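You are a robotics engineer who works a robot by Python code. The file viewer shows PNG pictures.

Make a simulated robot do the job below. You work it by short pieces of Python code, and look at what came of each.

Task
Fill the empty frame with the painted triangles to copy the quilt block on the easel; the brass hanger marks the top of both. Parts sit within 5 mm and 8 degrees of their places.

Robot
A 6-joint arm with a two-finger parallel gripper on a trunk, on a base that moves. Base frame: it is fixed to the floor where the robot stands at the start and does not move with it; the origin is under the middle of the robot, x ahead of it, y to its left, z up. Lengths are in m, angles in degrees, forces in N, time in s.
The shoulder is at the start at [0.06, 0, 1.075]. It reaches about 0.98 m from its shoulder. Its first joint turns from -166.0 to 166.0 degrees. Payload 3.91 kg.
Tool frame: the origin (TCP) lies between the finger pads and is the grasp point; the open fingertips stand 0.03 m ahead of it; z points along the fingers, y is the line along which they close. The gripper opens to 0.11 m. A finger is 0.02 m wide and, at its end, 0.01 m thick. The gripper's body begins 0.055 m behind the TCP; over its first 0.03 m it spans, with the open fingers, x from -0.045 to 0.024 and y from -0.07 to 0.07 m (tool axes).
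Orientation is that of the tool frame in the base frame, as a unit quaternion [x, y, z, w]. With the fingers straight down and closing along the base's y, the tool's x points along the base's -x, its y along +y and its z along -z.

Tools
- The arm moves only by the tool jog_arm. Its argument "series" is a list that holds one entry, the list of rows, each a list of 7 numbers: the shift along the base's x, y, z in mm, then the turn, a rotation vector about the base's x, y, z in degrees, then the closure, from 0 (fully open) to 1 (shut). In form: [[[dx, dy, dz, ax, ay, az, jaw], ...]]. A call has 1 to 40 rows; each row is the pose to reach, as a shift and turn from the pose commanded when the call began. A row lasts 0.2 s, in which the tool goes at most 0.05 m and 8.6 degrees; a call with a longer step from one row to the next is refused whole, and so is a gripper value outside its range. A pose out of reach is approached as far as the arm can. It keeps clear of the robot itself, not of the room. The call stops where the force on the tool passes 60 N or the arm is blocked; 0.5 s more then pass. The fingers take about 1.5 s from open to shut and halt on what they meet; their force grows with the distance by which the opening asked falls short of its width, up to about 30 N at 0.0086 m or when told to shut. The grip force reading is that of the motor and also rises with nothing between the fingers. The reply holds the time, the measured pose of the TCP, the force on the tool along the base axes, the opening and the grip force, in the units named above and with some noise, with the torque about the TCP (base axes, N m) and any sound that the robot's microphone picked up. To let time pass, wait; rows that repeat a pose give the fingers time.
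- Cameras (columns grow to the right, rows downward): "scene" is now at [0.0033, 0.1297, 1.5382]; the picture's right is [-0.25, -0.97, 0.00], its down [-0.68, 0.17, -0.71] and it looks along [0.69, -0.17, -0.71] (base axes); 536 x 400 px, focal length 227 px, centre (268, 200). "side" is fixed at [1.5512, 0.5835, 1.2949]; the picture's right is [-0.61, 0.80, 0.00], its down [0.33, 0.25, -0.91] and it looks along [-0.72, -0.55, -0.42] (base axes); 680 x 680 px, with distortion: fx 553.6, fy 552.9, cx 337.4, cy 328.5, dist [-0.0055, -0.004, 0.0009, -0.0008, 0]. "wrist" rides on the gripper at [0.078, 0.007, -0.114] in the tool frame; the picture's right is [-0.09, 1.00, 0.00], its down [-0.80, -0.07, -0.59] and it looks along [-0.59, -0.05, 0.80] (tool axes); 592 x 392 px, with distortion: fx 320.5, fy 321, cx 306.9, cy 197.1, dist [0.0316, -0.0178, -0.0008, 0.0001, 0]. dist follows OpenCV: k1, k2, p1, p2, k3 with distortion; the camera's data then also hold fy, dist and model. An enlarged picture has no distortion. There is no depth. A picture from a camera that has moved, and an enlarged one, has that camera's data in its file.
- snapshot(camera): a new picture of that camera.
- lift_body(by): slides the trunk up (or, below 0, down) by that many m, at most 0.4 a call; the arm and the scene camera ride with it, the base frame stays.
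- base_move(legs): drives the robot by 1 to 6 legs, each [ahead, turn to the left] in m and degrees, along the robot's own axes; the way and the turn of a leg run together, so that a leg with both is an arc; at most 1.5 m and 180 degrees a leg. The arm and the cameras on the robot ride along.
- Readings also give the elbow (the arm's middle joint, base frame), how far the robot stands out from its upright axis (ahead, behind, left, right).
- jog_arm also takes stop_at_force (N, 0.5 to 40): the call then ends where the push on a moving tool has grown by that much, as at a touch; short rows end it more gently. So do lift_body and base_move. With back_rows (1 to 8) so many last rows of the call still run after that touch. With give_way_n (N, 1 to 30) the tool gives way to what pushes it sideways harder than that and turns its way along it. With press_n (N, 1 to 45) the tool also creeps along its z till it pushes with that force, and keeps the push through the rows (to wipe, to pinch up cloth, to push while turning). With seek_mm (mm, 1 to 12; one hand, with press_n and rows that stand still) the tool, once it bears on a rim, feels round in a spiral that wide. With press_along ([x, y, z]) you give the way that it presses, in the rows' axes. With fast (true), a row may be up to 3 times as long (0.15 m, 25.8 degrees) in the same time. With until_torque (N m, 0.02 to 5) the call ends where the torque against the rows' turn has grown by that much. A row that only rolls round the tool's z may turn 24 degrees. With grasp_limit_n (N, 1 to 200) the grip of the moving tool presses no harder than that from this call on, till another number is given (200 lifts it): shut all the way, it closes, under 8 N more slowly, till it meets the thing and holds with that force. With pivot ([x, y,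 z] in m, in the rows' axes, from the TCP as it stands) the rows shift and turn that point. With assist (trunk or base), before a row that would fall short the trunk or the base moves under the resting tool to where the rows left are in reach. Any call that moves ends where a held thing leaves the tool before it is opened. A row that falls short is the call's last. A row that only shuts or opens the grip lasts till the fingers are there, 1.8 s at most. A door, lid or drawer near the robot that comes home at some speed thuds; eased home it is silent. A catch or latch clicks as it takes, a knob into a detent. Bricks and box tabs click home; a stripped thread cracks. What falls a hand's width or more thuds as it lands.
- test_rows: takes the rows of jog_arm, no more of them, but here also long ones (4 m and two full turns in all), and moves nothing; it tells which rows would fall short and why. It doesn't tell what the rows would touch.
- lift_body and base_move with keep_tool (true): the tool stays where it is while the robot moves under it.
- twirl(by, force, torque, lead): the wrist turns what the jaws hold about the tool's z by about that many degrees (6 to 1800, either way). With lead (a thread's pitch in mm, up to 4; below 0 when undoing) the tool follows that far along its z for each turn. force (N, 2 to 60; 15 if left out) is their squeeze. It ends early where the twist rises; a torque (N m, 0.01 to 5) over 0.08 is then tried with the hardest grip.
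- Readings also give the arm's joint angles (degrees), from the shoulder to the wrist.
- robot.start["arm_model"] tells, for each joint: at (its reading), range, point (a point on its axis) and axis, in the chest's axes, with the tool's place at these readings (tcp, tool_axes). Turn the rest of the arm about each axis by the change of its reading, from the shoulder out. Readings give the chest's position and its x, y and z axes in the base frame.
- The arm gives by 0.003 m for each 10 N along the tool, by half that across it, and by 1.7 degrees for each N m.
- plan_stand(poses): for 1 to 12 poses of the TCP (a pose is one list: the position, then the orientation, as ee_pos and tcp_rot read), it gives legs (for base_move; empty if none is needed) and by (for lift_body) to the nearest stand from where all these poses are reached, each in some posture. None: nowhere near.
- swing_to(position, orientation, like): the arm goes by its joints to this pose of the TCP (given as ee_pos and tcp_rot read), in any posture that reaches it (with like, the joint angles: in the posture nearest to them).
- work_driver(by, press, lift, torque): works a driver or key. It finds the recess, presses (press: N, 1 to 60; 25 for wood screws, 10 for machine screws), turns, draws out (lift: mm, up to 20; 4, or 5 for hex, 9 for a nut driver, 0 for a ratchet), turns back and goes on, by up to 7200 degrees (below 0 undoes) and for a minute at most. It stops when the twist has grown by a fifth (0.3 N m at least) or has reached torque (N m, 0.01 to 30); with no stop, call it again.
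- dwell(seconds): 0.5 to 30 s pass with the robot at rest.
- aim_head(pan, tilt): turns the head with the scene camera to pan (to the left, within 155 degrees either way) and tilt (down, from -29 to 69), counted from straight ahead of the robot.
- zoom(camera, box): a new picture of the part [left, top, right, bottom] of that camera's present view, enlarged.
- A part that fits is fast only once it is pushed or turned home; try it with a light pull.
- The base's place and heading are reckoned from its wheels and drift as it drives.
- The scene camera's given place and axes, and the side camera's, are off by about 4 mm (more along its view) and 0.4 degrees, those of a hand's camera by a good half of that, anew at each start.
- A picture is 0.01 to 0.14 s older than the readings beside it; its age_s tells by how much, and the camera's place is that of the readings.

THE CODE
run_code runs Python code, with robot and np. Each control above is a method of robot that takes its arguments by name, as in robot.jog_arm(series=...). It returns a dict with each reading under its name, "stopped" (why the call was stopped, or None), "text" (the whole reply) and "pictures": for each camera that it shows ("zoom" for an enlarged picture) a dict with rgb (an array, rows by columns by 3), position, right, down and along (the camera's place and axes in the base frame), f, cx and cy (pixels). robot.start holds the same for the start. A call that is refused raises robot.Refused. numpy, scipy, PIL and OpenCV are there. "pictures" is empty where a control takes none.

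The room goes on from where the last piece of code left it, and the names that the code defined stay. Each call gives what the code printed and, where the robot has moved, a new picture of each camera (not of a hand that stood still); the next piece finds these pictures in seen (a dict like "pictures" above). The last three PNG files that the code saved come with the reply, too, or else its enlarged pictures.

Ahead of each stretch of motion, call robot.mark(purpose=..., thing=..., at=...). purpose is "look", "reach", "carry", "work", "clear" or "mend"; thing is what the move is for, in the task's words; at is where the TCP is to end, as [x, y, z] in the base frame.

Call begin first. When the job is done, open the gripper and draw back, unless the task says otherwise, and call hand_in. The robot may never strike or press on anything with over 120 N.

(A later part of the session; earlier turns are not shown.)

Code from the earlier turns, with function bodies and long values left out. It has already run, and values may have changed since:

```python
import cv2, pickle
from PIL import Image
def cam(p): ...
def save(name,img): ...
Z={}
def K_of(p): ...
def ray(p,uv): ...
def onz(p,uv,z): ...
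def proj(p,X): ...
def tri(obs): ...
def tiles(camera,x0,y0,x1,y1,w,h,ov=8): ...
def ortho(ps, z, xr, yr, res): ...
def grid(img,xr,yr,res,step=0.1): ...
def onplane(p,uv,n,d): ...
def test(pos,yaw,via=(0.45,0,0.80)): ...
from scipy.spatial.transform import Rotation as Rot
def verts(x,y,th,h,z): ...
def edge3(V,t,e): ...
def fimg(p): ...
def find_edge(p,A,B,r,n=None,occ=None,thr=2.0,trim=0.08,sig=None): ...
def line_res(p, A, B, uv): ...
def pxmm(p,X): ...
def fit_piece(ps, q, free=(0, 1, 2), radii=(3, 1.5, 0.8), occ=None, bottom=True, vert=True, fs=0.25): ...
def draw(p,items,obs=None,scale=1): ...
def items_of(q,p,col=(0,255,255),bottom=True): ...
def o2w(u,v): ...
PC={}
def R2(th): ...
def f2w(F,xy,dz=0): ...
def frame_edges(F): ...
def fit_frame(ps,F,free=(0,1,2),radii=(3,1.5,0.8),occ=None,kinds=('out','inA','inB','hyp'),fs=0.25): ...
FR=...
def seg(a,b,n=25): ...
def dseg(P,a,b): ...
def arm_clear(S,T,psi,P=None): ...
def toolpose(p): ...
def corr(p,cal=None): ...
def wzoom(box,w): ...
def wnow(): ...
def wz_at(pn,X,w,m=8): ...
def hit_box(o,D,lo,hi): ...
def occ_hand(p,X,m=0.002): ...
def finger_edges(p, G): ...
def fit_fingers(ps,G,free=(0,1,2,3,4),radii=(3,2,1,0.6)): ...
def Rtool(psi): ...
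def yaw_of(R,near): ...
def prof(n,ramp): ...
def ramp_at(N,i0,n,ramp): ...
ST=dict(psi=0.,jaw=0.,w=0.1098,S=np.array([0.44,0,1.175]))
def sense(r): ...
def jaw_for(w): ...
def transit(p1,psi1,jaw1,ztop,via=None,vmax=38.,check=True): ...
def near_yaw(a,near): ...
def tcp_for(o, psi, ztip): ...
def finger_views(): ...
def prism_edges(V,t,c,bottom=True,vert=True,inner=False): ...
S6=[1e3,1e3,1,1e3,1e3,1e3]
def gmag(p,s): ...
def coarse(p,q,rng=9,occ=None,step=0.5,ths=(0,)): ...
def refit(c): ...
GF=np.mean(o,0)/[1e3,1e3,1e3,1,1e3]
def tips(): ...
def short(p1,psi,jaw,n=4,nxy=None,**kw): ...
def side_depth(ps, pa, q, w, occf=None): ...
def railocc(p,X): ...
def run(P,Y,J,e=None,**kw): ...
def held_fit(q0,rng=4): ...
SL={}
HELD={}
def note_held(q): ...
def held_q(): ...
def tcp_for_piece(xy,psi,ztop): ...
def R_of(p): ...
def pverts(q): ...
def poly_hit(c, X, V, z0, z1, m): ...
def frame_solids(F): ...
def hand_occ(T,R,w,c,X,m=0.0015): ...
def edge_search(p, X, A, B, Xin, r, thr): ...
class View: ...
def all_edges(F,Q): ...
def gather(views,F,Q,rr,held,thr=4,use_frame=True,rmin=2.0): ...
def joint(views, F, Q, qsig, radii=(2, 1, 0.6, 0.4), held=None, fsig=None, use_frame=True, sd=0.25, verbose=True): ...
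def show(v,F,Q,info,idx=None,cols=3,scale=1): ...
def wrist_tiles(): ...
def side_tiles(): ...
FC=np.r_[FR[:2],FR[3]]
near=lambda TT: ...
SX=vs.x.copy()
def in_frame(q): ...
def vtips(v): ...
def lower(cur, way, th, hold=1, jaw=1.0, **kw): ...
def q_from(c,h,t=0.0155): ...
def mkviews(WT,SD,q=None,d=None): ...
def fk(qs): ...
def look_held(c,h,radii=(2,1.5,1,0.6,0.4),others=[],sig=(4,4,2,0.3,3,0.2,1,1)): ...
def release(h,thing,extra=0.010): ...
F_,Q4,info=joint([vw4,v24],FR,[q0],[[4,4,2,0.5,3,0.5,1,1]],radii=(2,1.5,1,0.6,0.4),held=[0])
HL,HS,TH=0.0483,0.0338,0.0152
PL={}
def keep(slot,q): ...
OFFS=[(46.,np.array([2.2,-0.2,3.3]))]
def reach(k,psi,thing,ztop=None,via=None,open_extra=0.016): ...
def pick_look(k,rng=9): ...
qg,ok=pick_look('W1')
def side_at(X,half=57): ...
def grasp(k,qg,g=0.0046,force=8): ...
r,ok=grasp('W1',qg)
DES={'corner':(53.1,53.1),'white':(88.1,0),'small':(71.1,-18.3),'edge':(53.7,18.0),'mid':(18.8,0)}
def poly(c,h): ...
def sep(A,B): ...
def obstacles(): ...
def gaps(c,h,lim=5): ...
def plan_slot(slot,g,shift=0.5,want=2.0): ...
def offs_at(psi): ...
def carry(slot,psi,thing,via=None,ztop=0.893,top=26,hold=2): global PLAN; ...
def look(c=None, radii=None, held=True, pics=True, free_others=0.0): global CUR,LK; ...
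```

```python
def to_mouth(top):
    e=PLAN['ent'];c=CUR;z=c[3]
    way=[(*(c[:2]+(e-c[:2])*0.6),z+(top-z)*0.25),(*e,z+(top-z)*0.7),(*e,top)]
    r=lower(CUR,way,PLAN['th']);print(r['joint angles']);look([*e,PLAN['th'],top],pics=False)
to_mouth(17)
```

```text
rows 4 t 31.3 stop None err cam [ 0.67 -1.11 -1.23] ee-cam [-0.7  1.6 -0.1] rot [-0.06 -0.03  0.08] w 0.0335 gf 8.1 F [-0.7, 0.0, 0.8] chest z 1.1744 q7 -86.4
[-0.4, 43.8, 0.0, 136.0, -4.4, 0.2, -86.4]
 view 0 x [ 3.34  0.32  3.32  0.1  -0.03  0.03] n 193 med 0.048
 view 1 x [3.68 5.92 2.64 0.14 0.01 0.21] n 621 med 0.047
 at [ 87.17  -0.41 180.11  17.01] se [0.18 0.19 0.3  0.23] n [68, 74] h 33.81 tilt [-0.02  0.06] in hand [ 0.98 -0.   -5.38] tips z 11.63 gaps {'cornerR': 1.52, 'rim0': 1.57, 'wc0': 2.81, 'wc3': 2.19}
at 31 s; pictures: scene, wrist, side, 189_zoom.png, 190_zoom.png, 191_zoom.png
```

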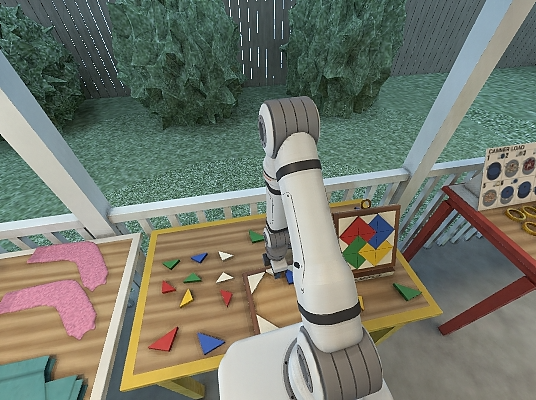

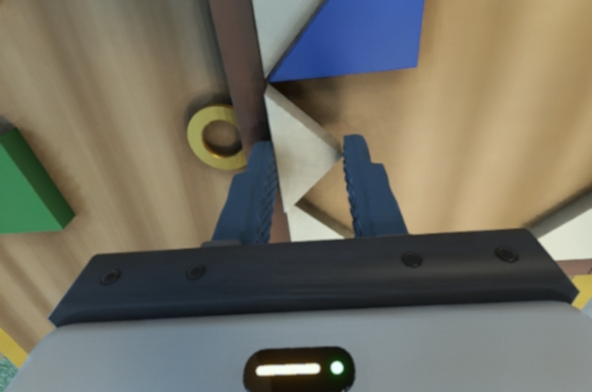

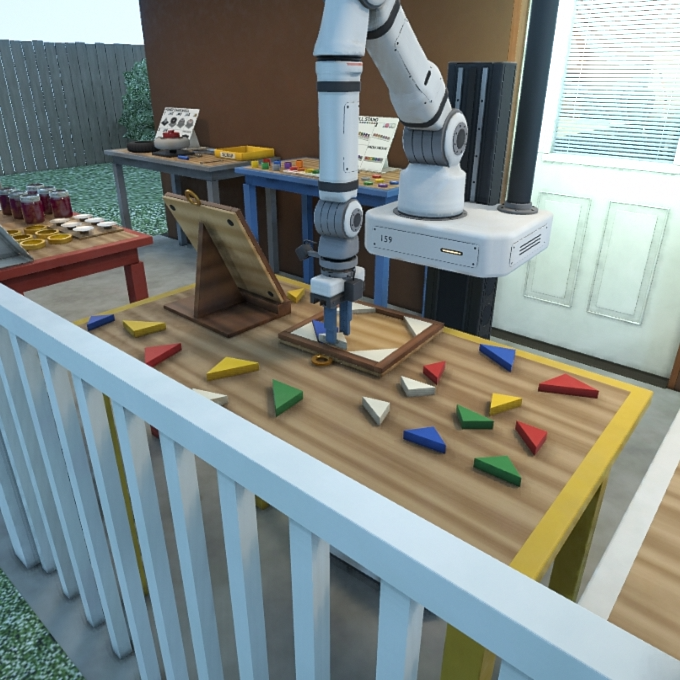

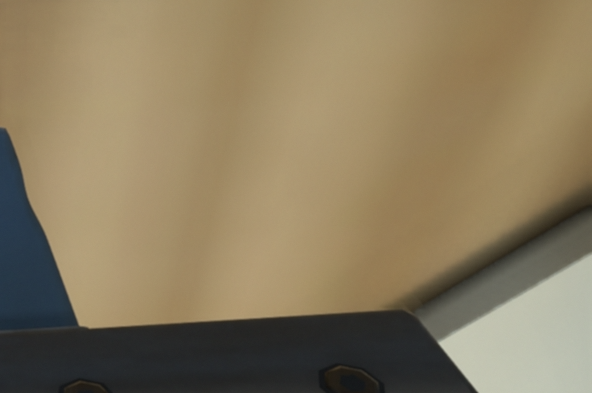

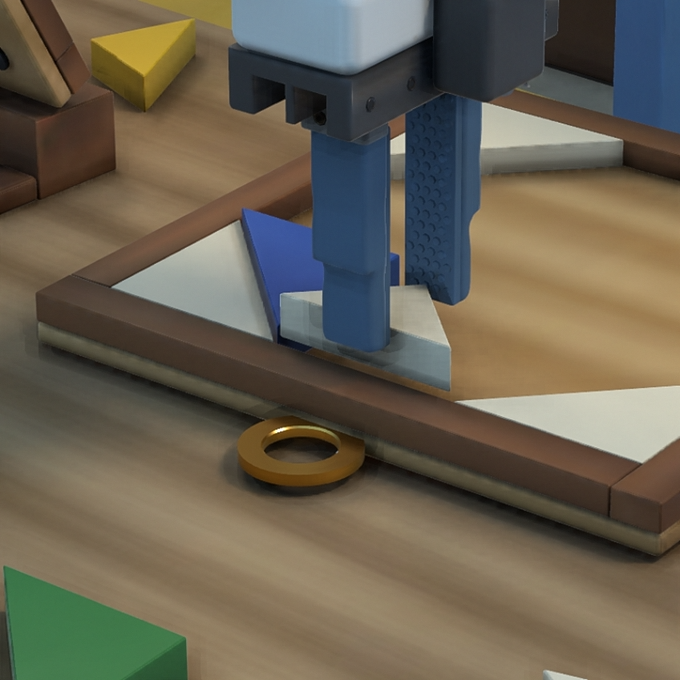

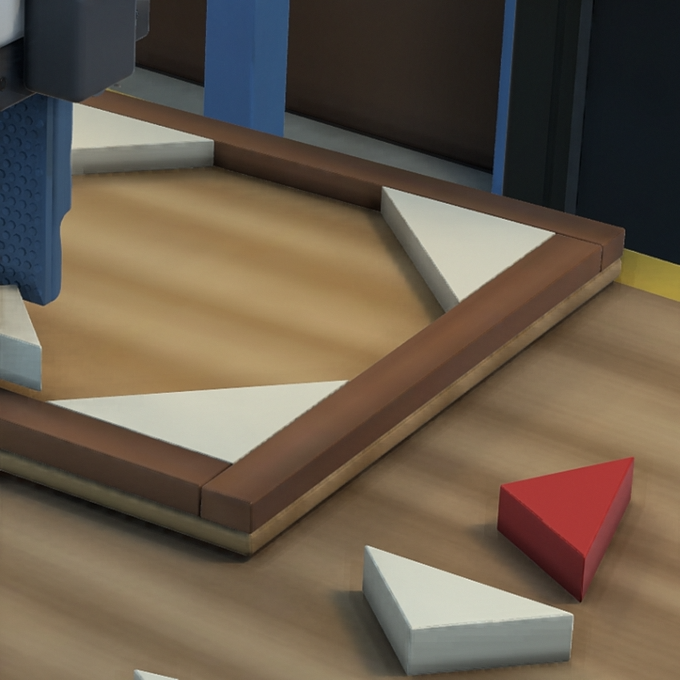

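```python
def overview(name='ov.png'):
    vw,v2,Q,info=LK['vw'],LK['v2'],LK['Q'],LK['info']
    a=show(vw,FR,Q,info,idx=[1,4],cols=1);p=v2.pics[0 if CUR[0]*0.6-CUR[1]*0.8>-15 else 1];b=show(v2,FR,Q,info,idx=[0 if p is v2.pics[0] else 1])
    u,v=proj(p,np.r_[Q[0][:2],Q[0][4]])[0].astype(int);u=np.clip(u,135,545);v=np.clip(v,175,505);b=cv2.resize(b[v-175:v+175,u-135:u+135],None,fx=2,fy=2,interpolation=cv2.INTER_CUBIC)
    a=np.vstack([a[:333],a[393:]])[:700];save(name,np.hstack([a,b[:len(a)]]))
def insert():
    e,t,zr=PLAN['ent'],PLAN['tgt'],PLAN['zr'];z=CUR[3];zi=min(13,z-2) if zr<12 else zr+1.5
    way=[(*e,z-(z-zi)*0.35)]+([(*e,z-(z-zi)*0.75)] if z-zi>6 else [])+[(*e,zi),(*(e+(t-e)*0.6),zi+(zr-zi)*0.65),(*t,zr)]
    r=lower(CUR,way,PLAN['th']);look([*t,PLAN['th'],zr],pics=False)
    err=CUR[:2]-t;print(' off target',np.round(err,2),'dz',round(CUR[3]-zr,2))
    return np.abs(err).max()<0.7 and -0.8<CUR[3]-zr<1.3 and np.abs(LK['Q'][0][6:]).max()<2
def let_go(thing):
    c=CUR.copy();release(HELD['h'],thing);u=R2(c[2])@[1,0]
    look([*(c[:2]+0.4*u),c[2],5.0],held=False,pics=False);s=SL[PLAN['slot']]
    d=CUR[:2]-c[:2];print(' shift on release (to apex, along)',np.round([d@u,d@R2(90)@u],2),'from nominal',np.round(CUR[:2]-s['o']*1e3,2))
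    ok=abs(CUR[3]-5)<0.8 and np.abs(LK['Q'][0][6:]).max()<1.5
    keep(PLAN['slot'],LK['Q'][0]);return ok
if insert():print(let_go('small white triangle'));del PC['W1']
overview()
```

```text
rows 5 t 32.7 stop None err cam [-0.45  0.18  2.3 ] ee-cam [ 0.7  0.1 -0.2] rot [-0.    0.04  0.17] w 0.0335 gf 8.4 F [-0.2, -0.1, 0.5] chest z 1.1745 q7 -88.8
 view 0 x [ 3.57  0.54  1.98  0.09 -0.04  0.01] n 186 med 0.042
 view 1 x [3.67 5.92 2.64 0.14 0.01 0.21] n 560 med 0.045
 at [ 88.12   0.22 180.09   7.68] se [0.17 0.22 0.33 0.29] n [66, 46] h 33.79 tilt [ 0.32 -0.3 ] in hand [ 1.19  0.03 -5.62] tips z 2.07 gaps {'cornerR': 2.3, 'rim0': 0.62, 'wc0': 1.69, 'wc3': 1.96}
 off target [-0.28  0.22] dz 1.2
rows 1 t 33.3 stop None err cam [-1.06 -0.14 -0.41] ee-cam [ 2.   0.2 -0.1] rot [-0.01  0.01 -0.2 ] w 0.0435 gf 0.1 F [-0.5, 0.7, 0.1] chest z 1.1745 q7 -88.7
['mean force: [0.18, -0.05, 0.07]']
 view 0 x [ 4.77  0.73  2.21  0.11 -0.02 -0.04] n 196 med 0.044
 view 1 x [3.65 5.91 2.63 0.14 0.01 0.21] n 554 med 0.043
 at [ 87.04   0.42 179.81   4.92] se [0.17 0.21 0.34 0.24] n [83, 43] h 33.79 tilt [-0.05  0.02] in hand [ 1.05  1.28 -3.04] tips z 1.89 gaps {'cornerR': 2.27, 'rim0': 1.65, 'wc0': 2.25, 'wc3': 2.93}
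 shift on release (to apex, along) [ 1.08 -0.21] from nominal [-0.46  0.42]
True
at 33 s; pictures: scene, wrist, side, ov.png
```

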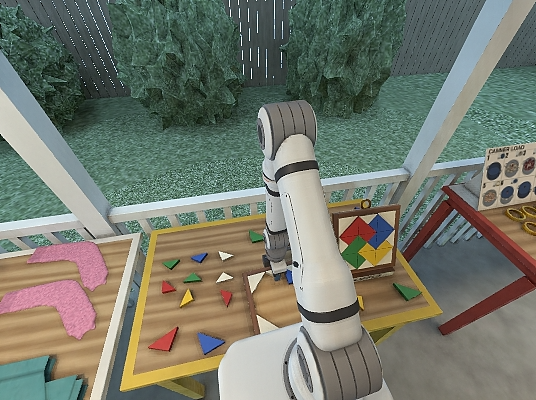

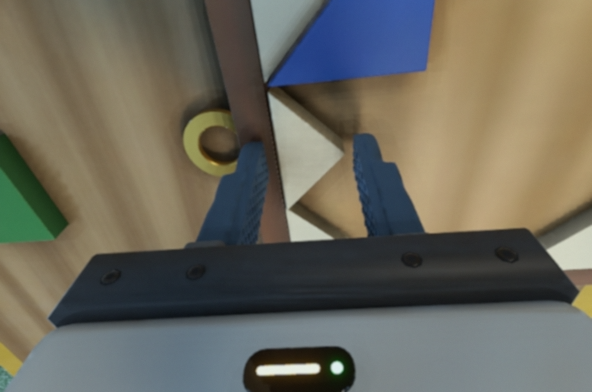

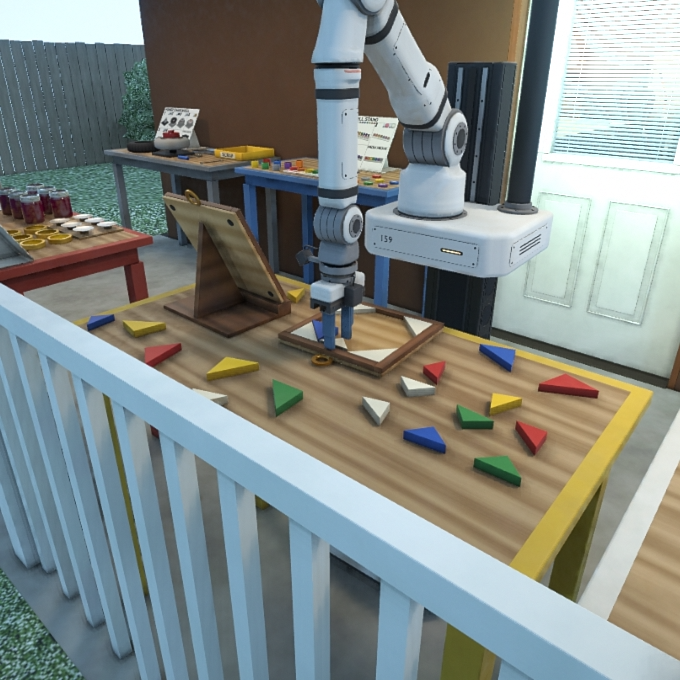

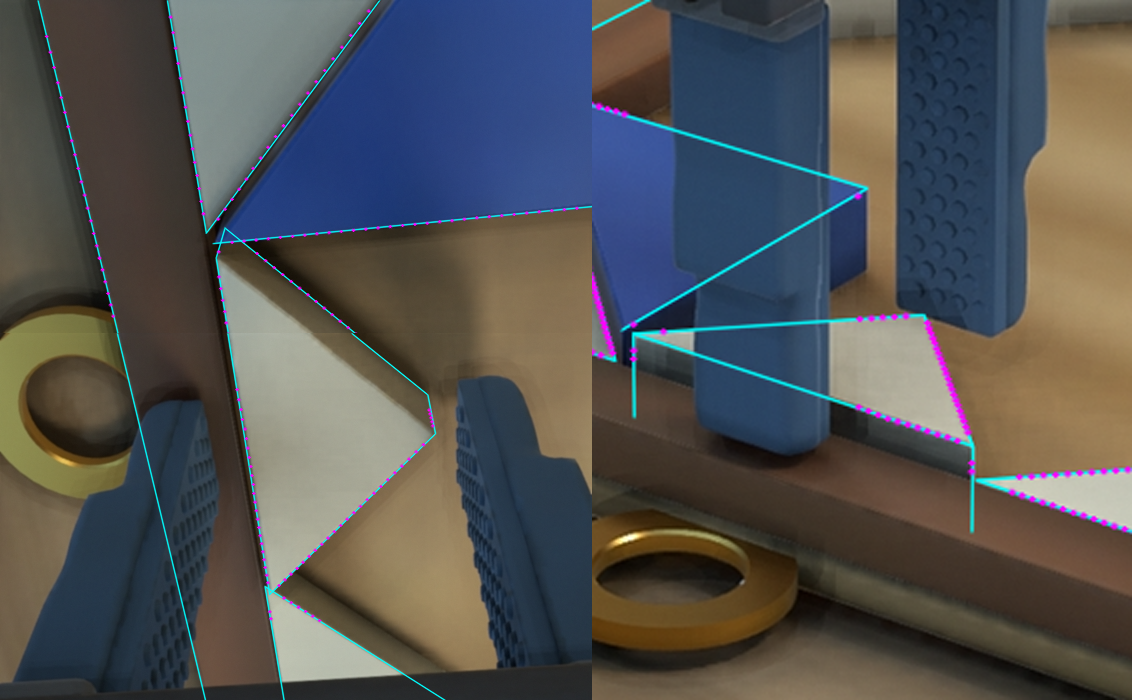

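```python
def fetch(k,psi,thing,slot,psi2,via=None,via2=None,ztop=None):
    reach(k,psi,thing,via=via,ztop=ztop);qg,ok=pick_look(k)
    if not ok:print('LOOK FAILED');return False
    r,ok=grasp(k,qg)
    if not ok:print('GRIP ODD');return False
    carry(slot,psi2,thing,via=via2,ztop=ztop or 0.893);look(pics=False);del PC[k];overview();return True
_save=save
def save(name,img):
    if name in('pick.png','held.png'):Image.fromarray(np.ascontiguousarray(img)).save('/tmp/'+name.replace('.png','.jpg'),quality=92);return
    _save(name,img)
fetch('RL2',11,'large red triangle','cornerT',-44,via=(1.02,-0.02),via2=(1.02,0.02))
```

```text
path 17 {'d': 0.353, 'fore': 0.106, 'wrist': 0.113, 'hand': 0.072} dmax 0.643 q7 [-90. -36.] step 0.037
rows 17 t 37.1 stop None err cam [ 1.92 -0.09 -1.21] ee-cam [-0.7  1.9  1.3] rot [-0.08 -0.01 -0.06] w 0.0639 gf 0.0 F [0.6, 0.0, -0.4] chest z 1.1745 q7 -35.6
RL2 seen [1016.26 -261.54  -79.4    48.3   813.93   15.2 ] (0.041, 108) moved [-1.8  3.7 -0.3  0.4] from tips [ 3.   4.5 16.4]
rows 6 t 39.5 stop None err cam [-1.55  0.05  0.04] ee-cam [ 0.2  1.2 -0.5] rot [-0.02  0.16  0.11] w 0.0477 gf 8.7 F [0.5, 1.0, -0.3] chest z 1.1744 q7 -35.2
['mean force: [0.15, -0.06, -0.05]']
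piece [1014.2974 -261.6414  -79.2762   48.3     813.931    15.2   ] (0.041, 86) in hand (tool x,y,z) [ 0.34 -0.09 -4.57] ang 0.02
cornerT target [53.35 53.35] {'whiteT': 2.11, 'rim0': 1.12, 'wc0': 0.38, 'rim1': 1.12} entry [51.15 52.45] clear 2.02 release top 5.6
path 19 {'d': 0.321, 'fore': 0.096, 'wrist': 0.113, 'hand': 0.069} dmax 0.641 q7 [-35.  55.] step 0.036
rows 21 t 43.8 stop None err cam [-0.34 -0.74  0.89] ee-cam [ 0.9  2.4 -0.4] rot [-0.09  0.02 -0.37] w 0.0477 gf 8.9 F [-0.7, 0.1, -0.1] chest z 1.1745 q7 54.1
['mean force: [-0.03, -0.16, -0.13]']
[-10.9, 41.6, 0.0, 141.8, 1.0, -3.3, 54.1]
 view 0 x [ 0.19  5.98  3.15 -0.05  0.15 -0.06] n 252 med 0.045
 view 1 x [3.64 5.9  2.64 0.14 0.   0.21] n 864 med 0.059
 at [ 48.28  57.91 224.62  26.43] se [0.3  0.25 0.25 0.22] n [100, 141] h 48.32 tilt [-0.43  0.22] in hand [ 0.2  -0.1  -3.72] tips z 22.71 gaps {'wc0': 0.46, 'rim1': -3.55}
at 44 s; pictures: scene, wrist, side, ov.png
```

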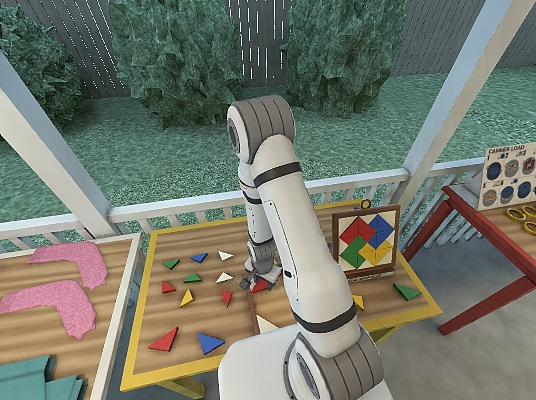

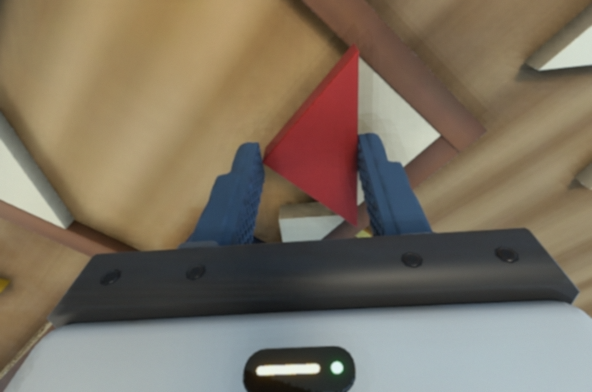

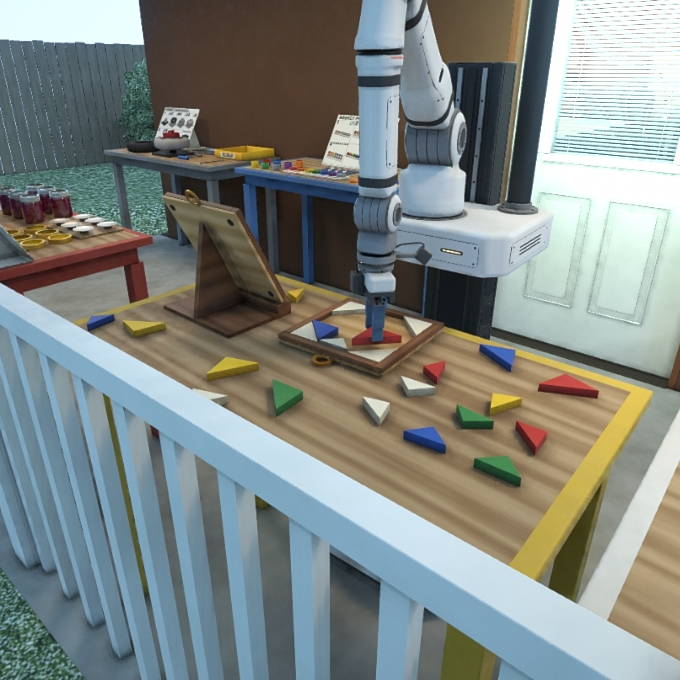

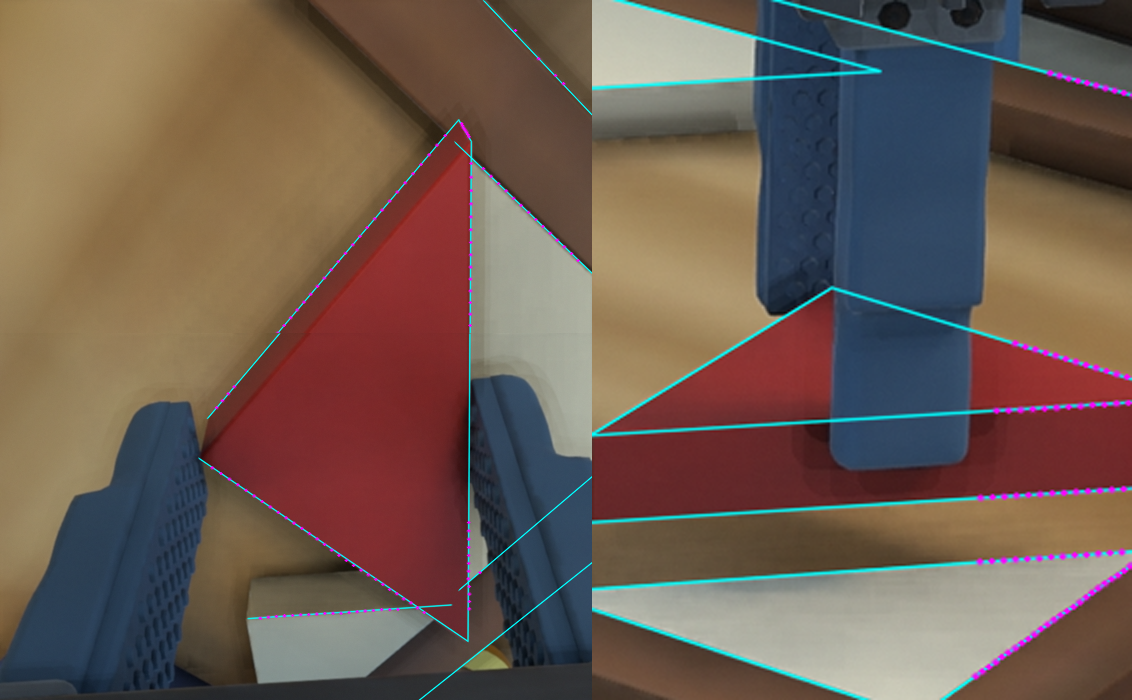

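```python
def offs_at(psi):
    A=np.array([[[1,0,c,-s],[0,1,s,c]] for p,o in OFFS for c,s in[(np.cos(np.radians(p)),np.sin(np.radians(p)))]]).reshape(-1,4);b=np.array([o[:2] for p,o in OFFS]).ravel()
    x=np.linalg.solve(A.T@A+np.diag([0.01,0.01,0.1,0.1]),A.T@b);return np.r_[x[:2]+R2(psi)@x[2:],np.mean([o[2] for p,o in OFFS])]
def insert(force=2):
    e,t,zr=PLAN['ent'],PLAN['tgt'],PLAN['zr'];z=CUR[3];zi=min(13,z-2) if zr<12 else zr+1.5
    way=[(*e,z-(z-zi)*0.25)]+([(*e,z-(z-zi)*0.7)] if z-zi>6 else [])+[(*e,zi),(*(e+(t-e)*0.6),zi+(zr-zi)*0.65),(*t,zr)]
    r=lower(CUR,way,PLAN['th'],grasp_limit_n=force);look([*t,PLAN['th'],zr],pics=False)
    err=CUR[:2]-t;print(' off target',np.round(err,2),'dz',round(CUR[3]-zr,2))
    return np.abs(err).max()<0.7 and -0.8<CUR[3]-zr<1.5 and np.abs(LK['Q'][0][6:]).max()<2
def seat(thing,top=21.5):
    to_mouth(top)
    if np.abs(CUR[:2]-PLAN['ent']).max()>2.0:print('MOUTH OFF');overview();return False
    ok=insert() and let_go(thing);overview();print('seated',ok);return ok
seat('large red triangle')
```

```text
rows 4 t 44.8 stop None err cam [ 2.12  1.17 -0.98] ee-cam [0.  1.1 0.9] rot [-0.04  0.1   0.28] w 0.0477 gf 8.6 F [0.2, -0.3, -0.8] chest z 1.1744 q7 52.6
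[-9.7, 42.5, 0.0, 141.1, 0.8, -3.5, 52.6]
 view 0 x [-0.78  4.41  4.49 -0.09  0.02 -0.18] n 245 med 0.041
 view 1 x [3.63 5.89 2.64 0.13 0.   0.21] n 834 med 0.063
 at [ 52.28  52.06 225.16  21.76] se [0.29 0.24 0.25 0.22] n [100, 141] h 48.31 tilt [-0.45  0.18] in hand [ 0.16 -0.1  -3.63] tips z 18.13 gaps {'whiteT': 1.02, 'rim0': 2.14, 'wc0': 1.92, 'rim1': 2.46}
rows 6 t 46.1 stop None err cam [-0.15  0.51  0.89] ee-cam [-1.2  0.8 -0.2] rot [-0.06 -0.01  0.03] w 0.0479 gf 3.5 F [-1.1, -0.8, 0.3] chest z 1.1744 q7 53.0
 view 0 x [-1.87  3.91  3.32 -0.12  0.06 -0.07] n 208 med 0.084
 view 1 x [3.63 5.88 2.64 0.14 0.   0.21] n 718 med 0.071
 at [ 52.67  53.46 224.84   5.6 ] se [0.32 0.28 0.29 0.26] n [101, 85] h 48.31 tilt [-0.41  0.35] in hand [-0.13  0.3  -3.91] tips z 1.69 gaps {'whiteT': 2.07, 'rim0': 1.85, 'wc0': 0.65, 'rim1': 0.96}
 off target [-0.69  0.1 ] dz -0.0
rows 1 t 46.9 stop None err cam [ 0.2  -0.07 -0.22] ee-cam [-1.2  0.8 -0.1] rot [-0.05 -0.01  0.  ] w 0.0582 gf 0.1 F [0.0, 0.5, 0.0] chest z 1.1745 q7 53.0
['mean force: [-0.15, -0.2, -0.2]']
 view 0 x [-1.97  3.85  3.51 -0.04  0.04 -0.05] n 228 med 0.055
 view 1 x [3.63 5.88 2.64 0.13 0.01 0.21] n 731 med 0.071
 at [ 52.92  52.77 225.28   4.56] se [0.3  0.27 0.27 0.24] n [119, 86] h 48.3 tilt [ 0.44 -0.13] in hand [-0.64  0.02 -2.9 ] tips z 1.66 gaps {'whiteT': 1.77, 'rim0': 1.47, 'wc0': 0.87, 'rim1': 1.79}
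 shift on release (to apex, along) [0.31 0.67] from nominal [0.42 0.27]
seated True
at 47 s; pictures: scene, wrist, side, ov.png
```

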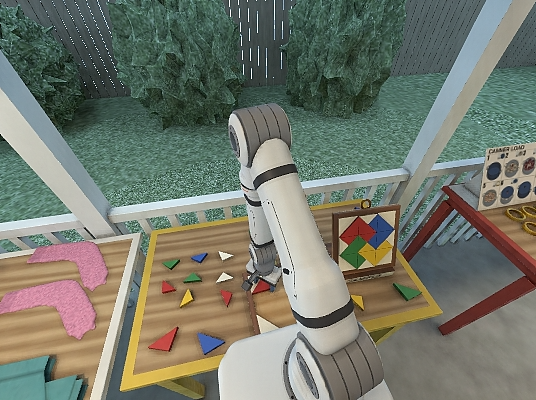

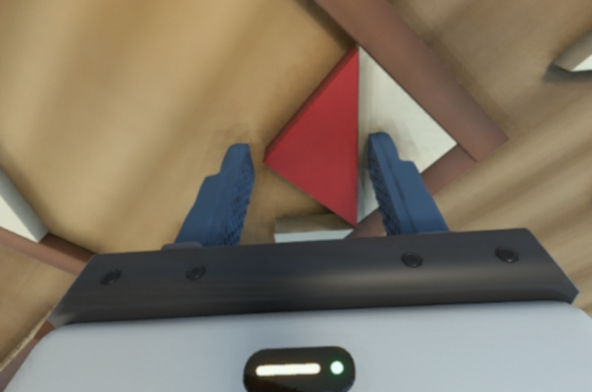

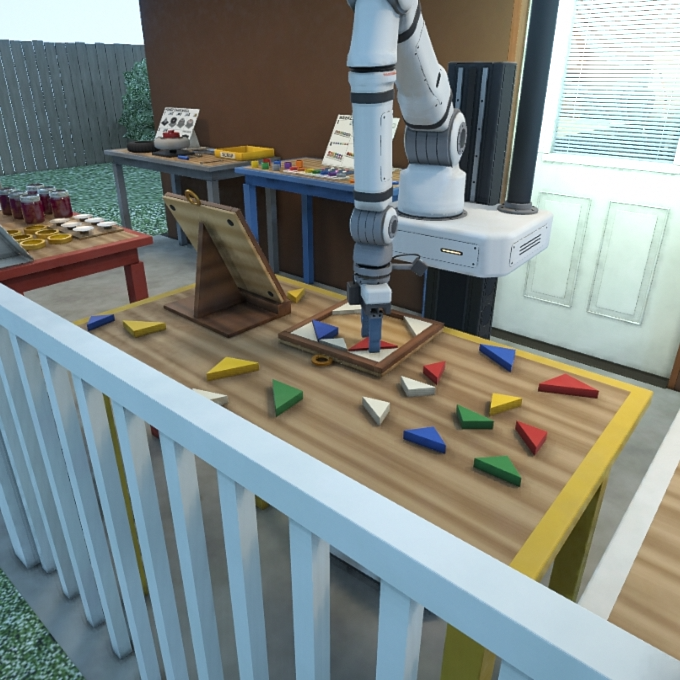

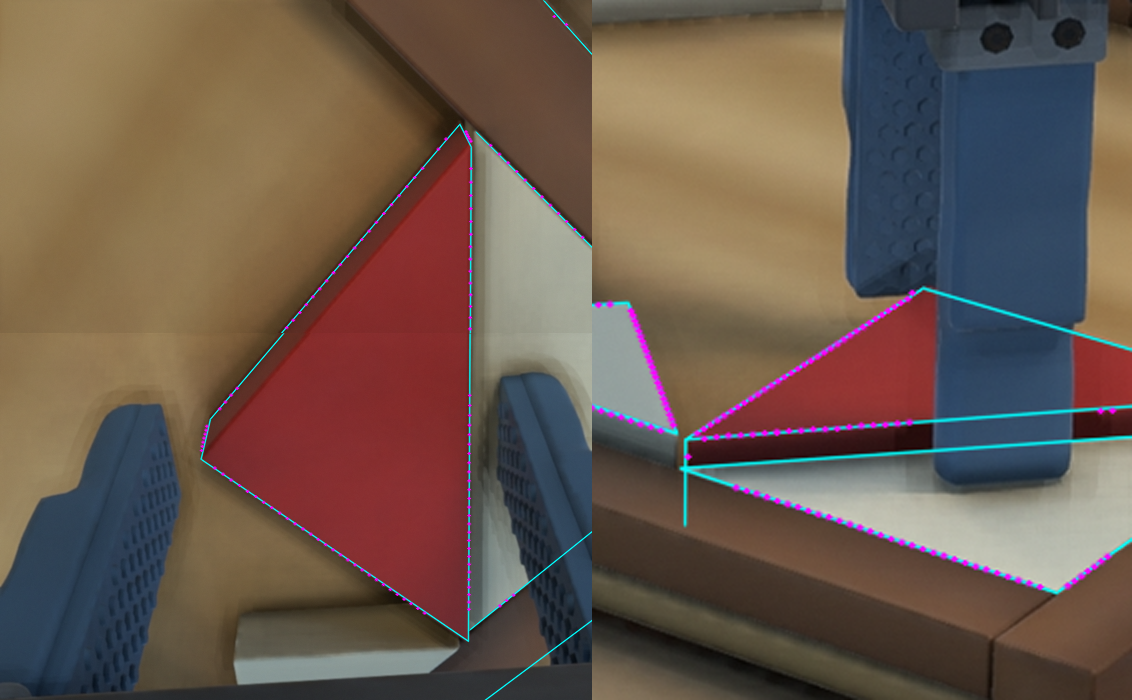

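```python
pc=robot.zoom(camera='scene',box=[270,165,420,225])['pictures']['zoom'];print(cam(pc))
_save('a.png',cv2.resize(pc['rgb'],None,fx=2,fy=2,interpolation=cv2.INTER_CUBIC))
```

```text
{'position': array([0.3827, 0.1298, 1.6384]), 'right': array([-0.2418, -0.9703,  0.0001]), 'down': array([-0.6847,  0.1706, -0.7086]), 'along': array([ 0.6876, -0.1714, -0.7056]), 'f': 810.9, 'cx': -7.1, 'cy': 217.9, 'age_s': 0.029}
at 47 s; pictures: a.png
```

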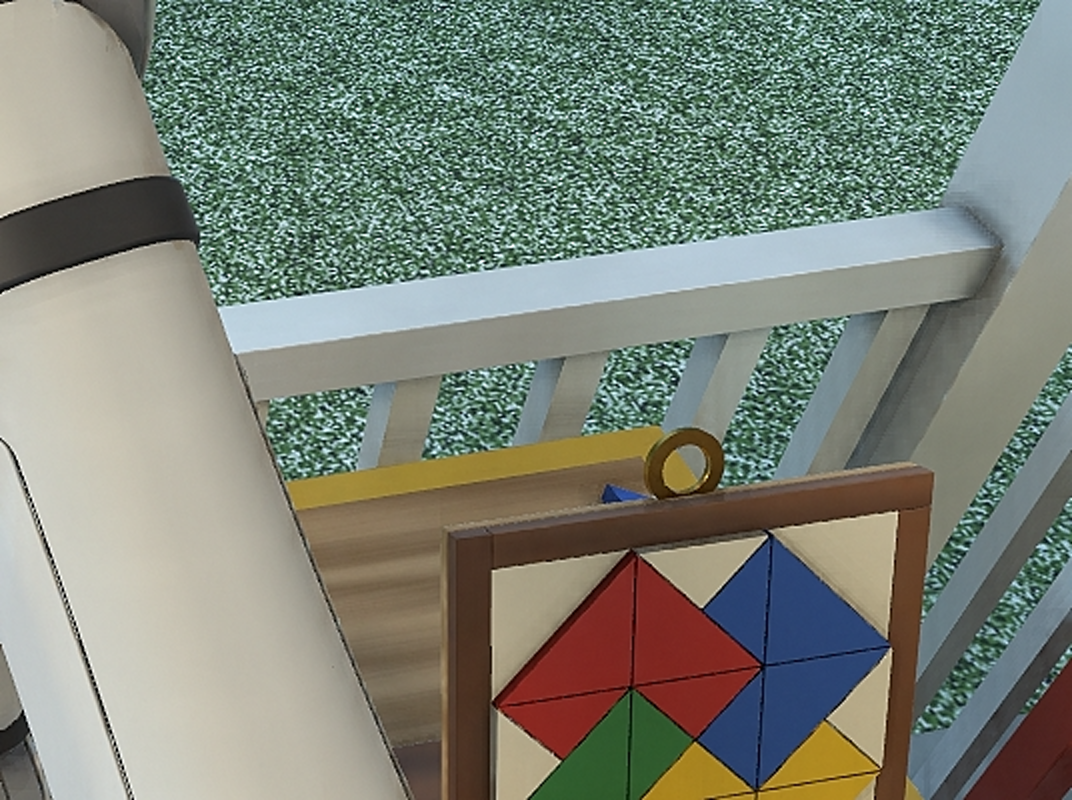

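```python
a,b=ray(Z['s_l'],[(0,240),(680,635)]);n=np.cross(a,b)
RAIL=onplane(pc,np.array([(240,354),(998,244)])/2,n,n@Z['s_l']['position']);print(RAIL)
def look(c=None,radii=None,held=True,pics=False,fo=0.3):
    global CUR,LK
    WT=wrist_tiles();SD=side_tiles();h=HELD['h']
    vw=View(WT,[2,2,2,.25,.25,.4],tips(),hand=True);v2=View(SD,[.5,.5,.3,.03,.03,.1],FC);v2.x=SX.copy();v2.x0=SX.copy()
    if c is None:
        vw.x[:3]=offs_at(ST['psi']);q0=np.r_[held_q(),0,0];q0[[0,1,4]]+=vw.x[:3]*1e-3;radii=radii or(4,3,2,1.3)
    else:
        q0=q_from(c,h,TH);radii=radii or(1.8,1.2)
        vw.x[:3]=(np.r_[q0[:2],q0[4]]-tips()-Rtool(ST['psi'])@HELD['d'])*1e3 if held else (LK['T']-ST['T'])*1e3
    vw.x0=vw.x.copy();ks=list(PL);fix=[np.zeros(8)]*len(ks)
    F_,Q,info=joint([vw,v2],FR,[q0]+[PL[k] for k in ks],[[4,4,2,0,3,0,0,0]]+fix,radii=radii,held=[0],verbose=False)
    nearby=[np.linalg.norm(PL[k][:2]-Q[0][:2])<0.085 for k in ks]
    F_,Q,info=joint([vw,v2],FR,Q,[[4,4,2,0.15,3,0.1,1.5,1.5]]+[[fo*n,fo*n,fo*n,0,0,0,0,0] for n in nearby],radii=(0.8,0.5,0.4),held=[0],verbose=False)
    raw=Q[0].copy();d=vw.Rt.T@(np.r_[Q[0][:2],Q[0][4]]-vtips(vw))*1e3;se=info['se'][info['nv']+8:][[0,1,2,4]]
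    if not held and abs(raw[4]-FR[3]-0.005)<0.001 and np.abs(raw[6:]).max()<1.5:
        Q[0][4]=FR[3]+0.005;Q[0][6:]=0
        F_,Q,info=joint([vw,v2],FR,Q,[[4,4,2,0,0.1,0,0,0]]+[[fo*n,fo*n,fo*n,0,0,0,0,0] for n in nearby],radii=(0.6,0.4),held=[0],verbose=False)
    mv={k:np.round(in_frame(q)-in_frame(PL[k]),2)[:3].tolist() for k,q in zip(ks,Q[1:]) if np.abs(in_frame(q)-in_frame(PL[k])).max()>0.25}
    for k,q in zip(ks,Q[1:]):PL[k]=q
    CUR=in_frame(Q[0]);CUR[2]=near_yaw(CUR[2],PLAN['th'])
    LK=dict(vw=vw,v2=v2,Q=Q,info=info,T=vw.T.copy(),ks=ks,d=d,tipz=(vtips(vw)[2]-FR[3])*1e3,raw=raw)
    n0=[int(((info['oj']==0)&(info['vi']==k)).sum()) for k in(0,1)];md=[round(float(np.median(np.abs(info['r'][info['vi']==k]))),2) for k in(0,1)]
    print(' at',np.round(CUR,2),'se',np.round(se,2),'n',n0,'med',md,'vx',np.round(vw.x,1),'side',np.round(v2.x-SX,2)[[0,1,5]],'z',round((raw[4]-FR[3])*1e3,2),'tilt',np.round(raw[6:],2),'in hand',np.round(d,2),'tips z',round(LK['tipz'],2),'gaps',gaps(CUR,h,3.5),'others',mv)
    if c is None:OFFS.append((ST['psi'],vw.x[:3].copy()))
def run(P,Y,J,e=None,**kw):
    T=ST['T'];rows=[[round(float(v),3) for v in np.r_[(p-T)*1000,0,0,y-ST['psi']]]+[round(float(j),4)] for p,y,j in zip(P,Y,J)]
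    r=robot.jog_arm(series=[rows],**kw);ST['psi']=float(Y[-1]);ST['jaw']=float(J[-1]);sense(r)
    tl=np.degrees(Rot.from_matrix(ST['R']@Rtool(Y[-1]).T).as_rotvec())
    print('rows',len(rows),'t',r['clock'],'stop',r['stopped'],'err',np.round((ST['T']-P[-1])*1e3,1),'rot',np.round(tl,2),'w',r['gripper_width'],'gf',r['grasp_force'],'F',r['force'],'q',r['joint angles'][3:])
    extra=[l for l in r['text'].split('\n') if l.split(':')[0] not in('clock','ee_pos','tcp_rot','force','ft_torque','gripper_width','grasp_force','joint angles','elbow','trunk travel left (down, up)','robot x, y, heading','stands out','chest position','chest axes','head pan, tilt',"joints allow a turn about the tool's z of",'mean force')]
    if extra:print(extra)
    if r['stopped']:raise Exception('stopped: %s'%r['stopped'])
    return r
q=PC['BS2']
for via in((1.08,-0.02),(1.05,0.0)):
    P,Y,J=transit(tcp_for(q,-175.4,q[4]+0.018),-175.4,0.5,0.905,via)
    tip=P[:,:2]+0.11*np.array([R2(y)@[-1,0] for y in Y]);print('camera furthest',tip[np.argmax(tip[:,0]+0.05*tip[:,1])])
```

```text
[[ 1.1359 -0.2358  0.901 ]
 [ 1.1052 -0.8027  0.9111]]
path 24 {'d': 0.324, 'fore': 0.048, 'wrist': 0.104, 'hand': 0.098} dmax 0.75 q7 [ 54. 133.] step 0.038
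camera furthest [ 1.1063 -0.3627]
path 24 {'d': 0.324, 'fore': 0.048, 'wrist': 0.093, 'hand': 0.088} dmax 0.75 q7 [ 54. 133.] step 0.037
camera furthest [ 1.1006 -0.3631]
at 47 s; pictures: none, as the robot has not moved
```

```python
fetch('BS2',-175.4,'small blue triangle','smallT',1.4,via=(1.06,0.0),via2=(1.06,0.0),ztop=0.905)
```

```text
path 24 {'d': 0.324, 'fore': 0.048, 'wrist': 0.098, 'hand': 0.092} dmax 0.75 q7 [ 54. 133.] step 0.038
rows 24 t 52.2 stop None err [-1.4  0.2 -1.1] rot [0.04 0.06 0.03] w 0.0499 gf 0.0 F [-0.4, 0.6, -0.9] q [39.6, 0.1, 61.2, 133.0]
BS2 seen [ 993.21 -495.15  -85.33   33.8   813.76   15.2 ] (0.031, 105) moved [ 4.3  5.2 -0.   0.3] from tips [ 6.2 -4.5 16.6]
rows 6 t 54.7 stop None err [-0.4 -1.3 -0. ] rot [0.11 0.05 0.09] w 0.0336 gf 5.4 F [0.4, 0.9, -0.1] q [35.8, 0.0, 61.7, 133.6]
piece [ 992.666  -496.5103  -85.1494   33.8     813.6874   15.2   ] (0.017, 87) in hand (tool x,y,z) [-0.17  0.06 -4.53] ang 0.09
smallT target [ 71.1 -18.4] {'cornerR': 0.4, 'whiteT': 0.56, 'rim0': 0.8, 'wc3': 0.85} entry [ 67.4 -16.8] clear 2.01 release top 10.5
path 28 {'d': 0.333, 'fore': 0.036, 'wrist': 0.098, 'hand': 0.081} dmax 0.753 q7 [ -4. 134.] step 0.028
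rows 30 t 60.8 stop None err [ 2.  -0.4 -0.1] rot [ 0.02  0.1  -0.17] w 0.0336 gf 5.3 F [-0.2, -0.2, 0.4] q [139.2, 0.5, -0.8, -4.3]
[2.9, 41.7, 0.0, 139.2, 0.5, -0.8, -4.3]
 at [ 69.58 -18.02  90.07  26.39] se [0.24 0.26 0.37 0.21] n [72, 65] med [0.07, 0.08] vx [-0.   1.8  4.   0.   0.   0. ] side [-0.13 -0.09 -0.01] z 26.39 tilt [ 0.41 -0.07] in hand [-0.26  0.06 -3.96] tips z 22.43 gaps {'cornerR': 0.79, 'whiteT': 1.42, 'rim0': 2.3, 'wc3': 2.2} others {'cornerT': [0.04, 0.4, -0.02]}
at 61 s; pictures: scene, wrist, side, ov.png
```

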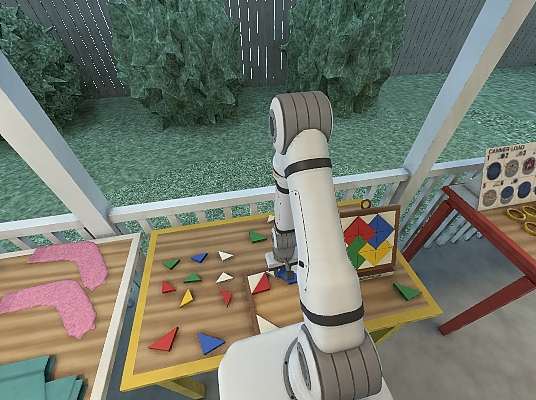

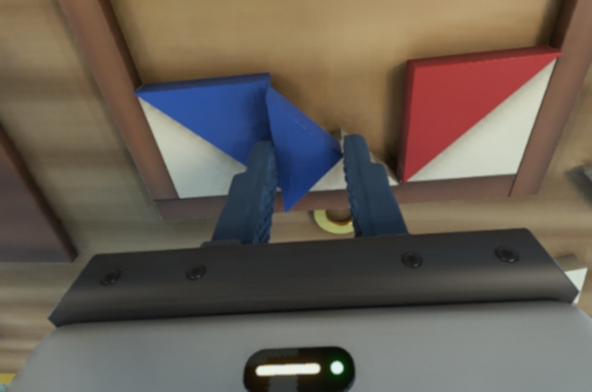

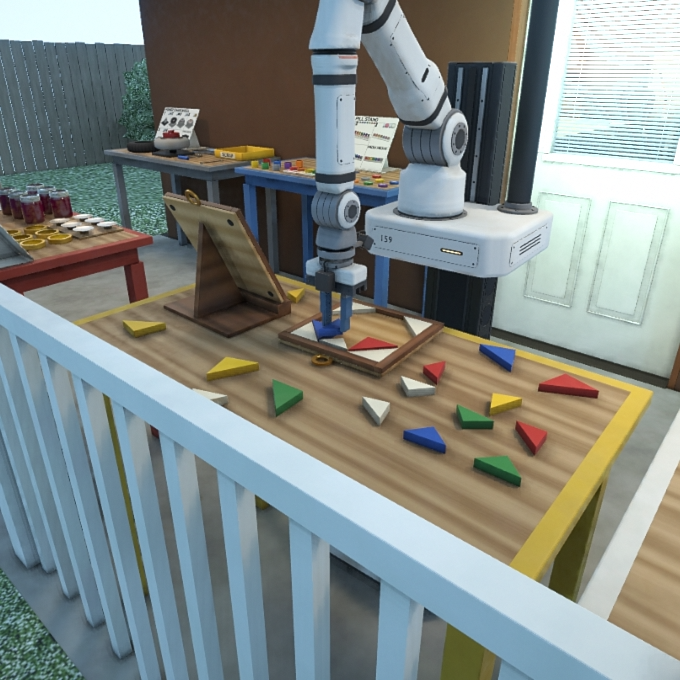

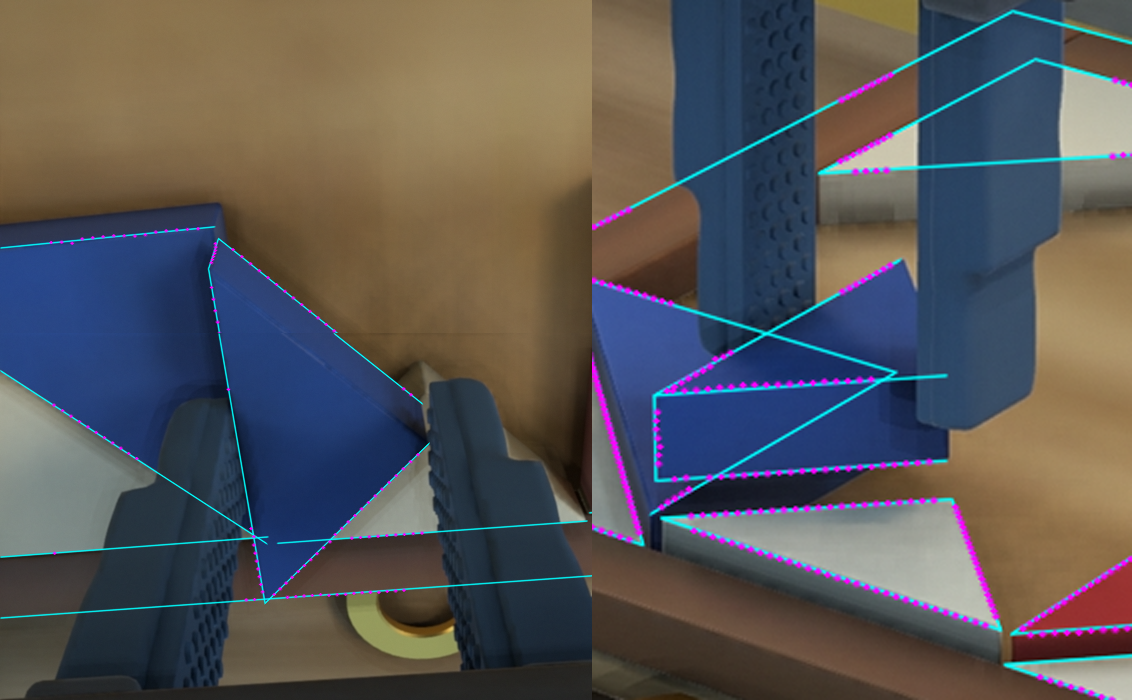

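```python
seat('small blue triangle')
```

```text
rows 4 t 61.7 stop None err [-1.6 -0.1 -0.6] rot [-0.05  0.07 -0.04] w 0.0336 gf 5.3 F [-0.5, -0.6, -0.5] q [139.4, -0.2, -2.0, -3.2]
[2.6, 42.7, 0.0, 139.4, -0.2, -2.0, -3.2]
 at [ 66.34 -15.96  89.74  21.24] se [0.24 0.26 0.38 0.2 ] n [71, 65] med [0.08, 0.07] vx [ 0.4  2.8  4.3  0.   0.  -0. ] side [-0.12 -0.08 -0.01] z 21.24 tilt [ 0.37 -0.03] in hand [-0.31  0.02 -3.95] tips z 17.29 gaps {'cornerR': 2.62, 'whiteT': 2.5} others {}
rows 6 t 63.0 stop None err [-1.7  2.9  2. ] rot [ 0.09  0.17 -0.28] w 0.0335 gf 3.7 F [0.0, 0.7, -0.4] q [138.3, -0.3, -2.7, -3.4]
 at [ 69.86 -17.67  89.78  11.04] se [0.26 0.25 0.37 0.28] n [71, 30] med [0.06, 0.06] vx [ 1.1  0.6  2.5 -0.1 -0.   0.1] side [-0.15 -0.07 -0.01] z 11.04 tilt [ 0.49 -0.02] in hand [-0.15 -0.01 -4.27] tips z 6.77 gaps {'cornerR': 0.87, 'whiteT': 1.19, 'rim0': 2.11, 'wc3': 2.2} others {}
 off target [-1.24  0.73] dz 0.5
seated False
at 63 s; pictures: scene, wrist, side, ov.png
```

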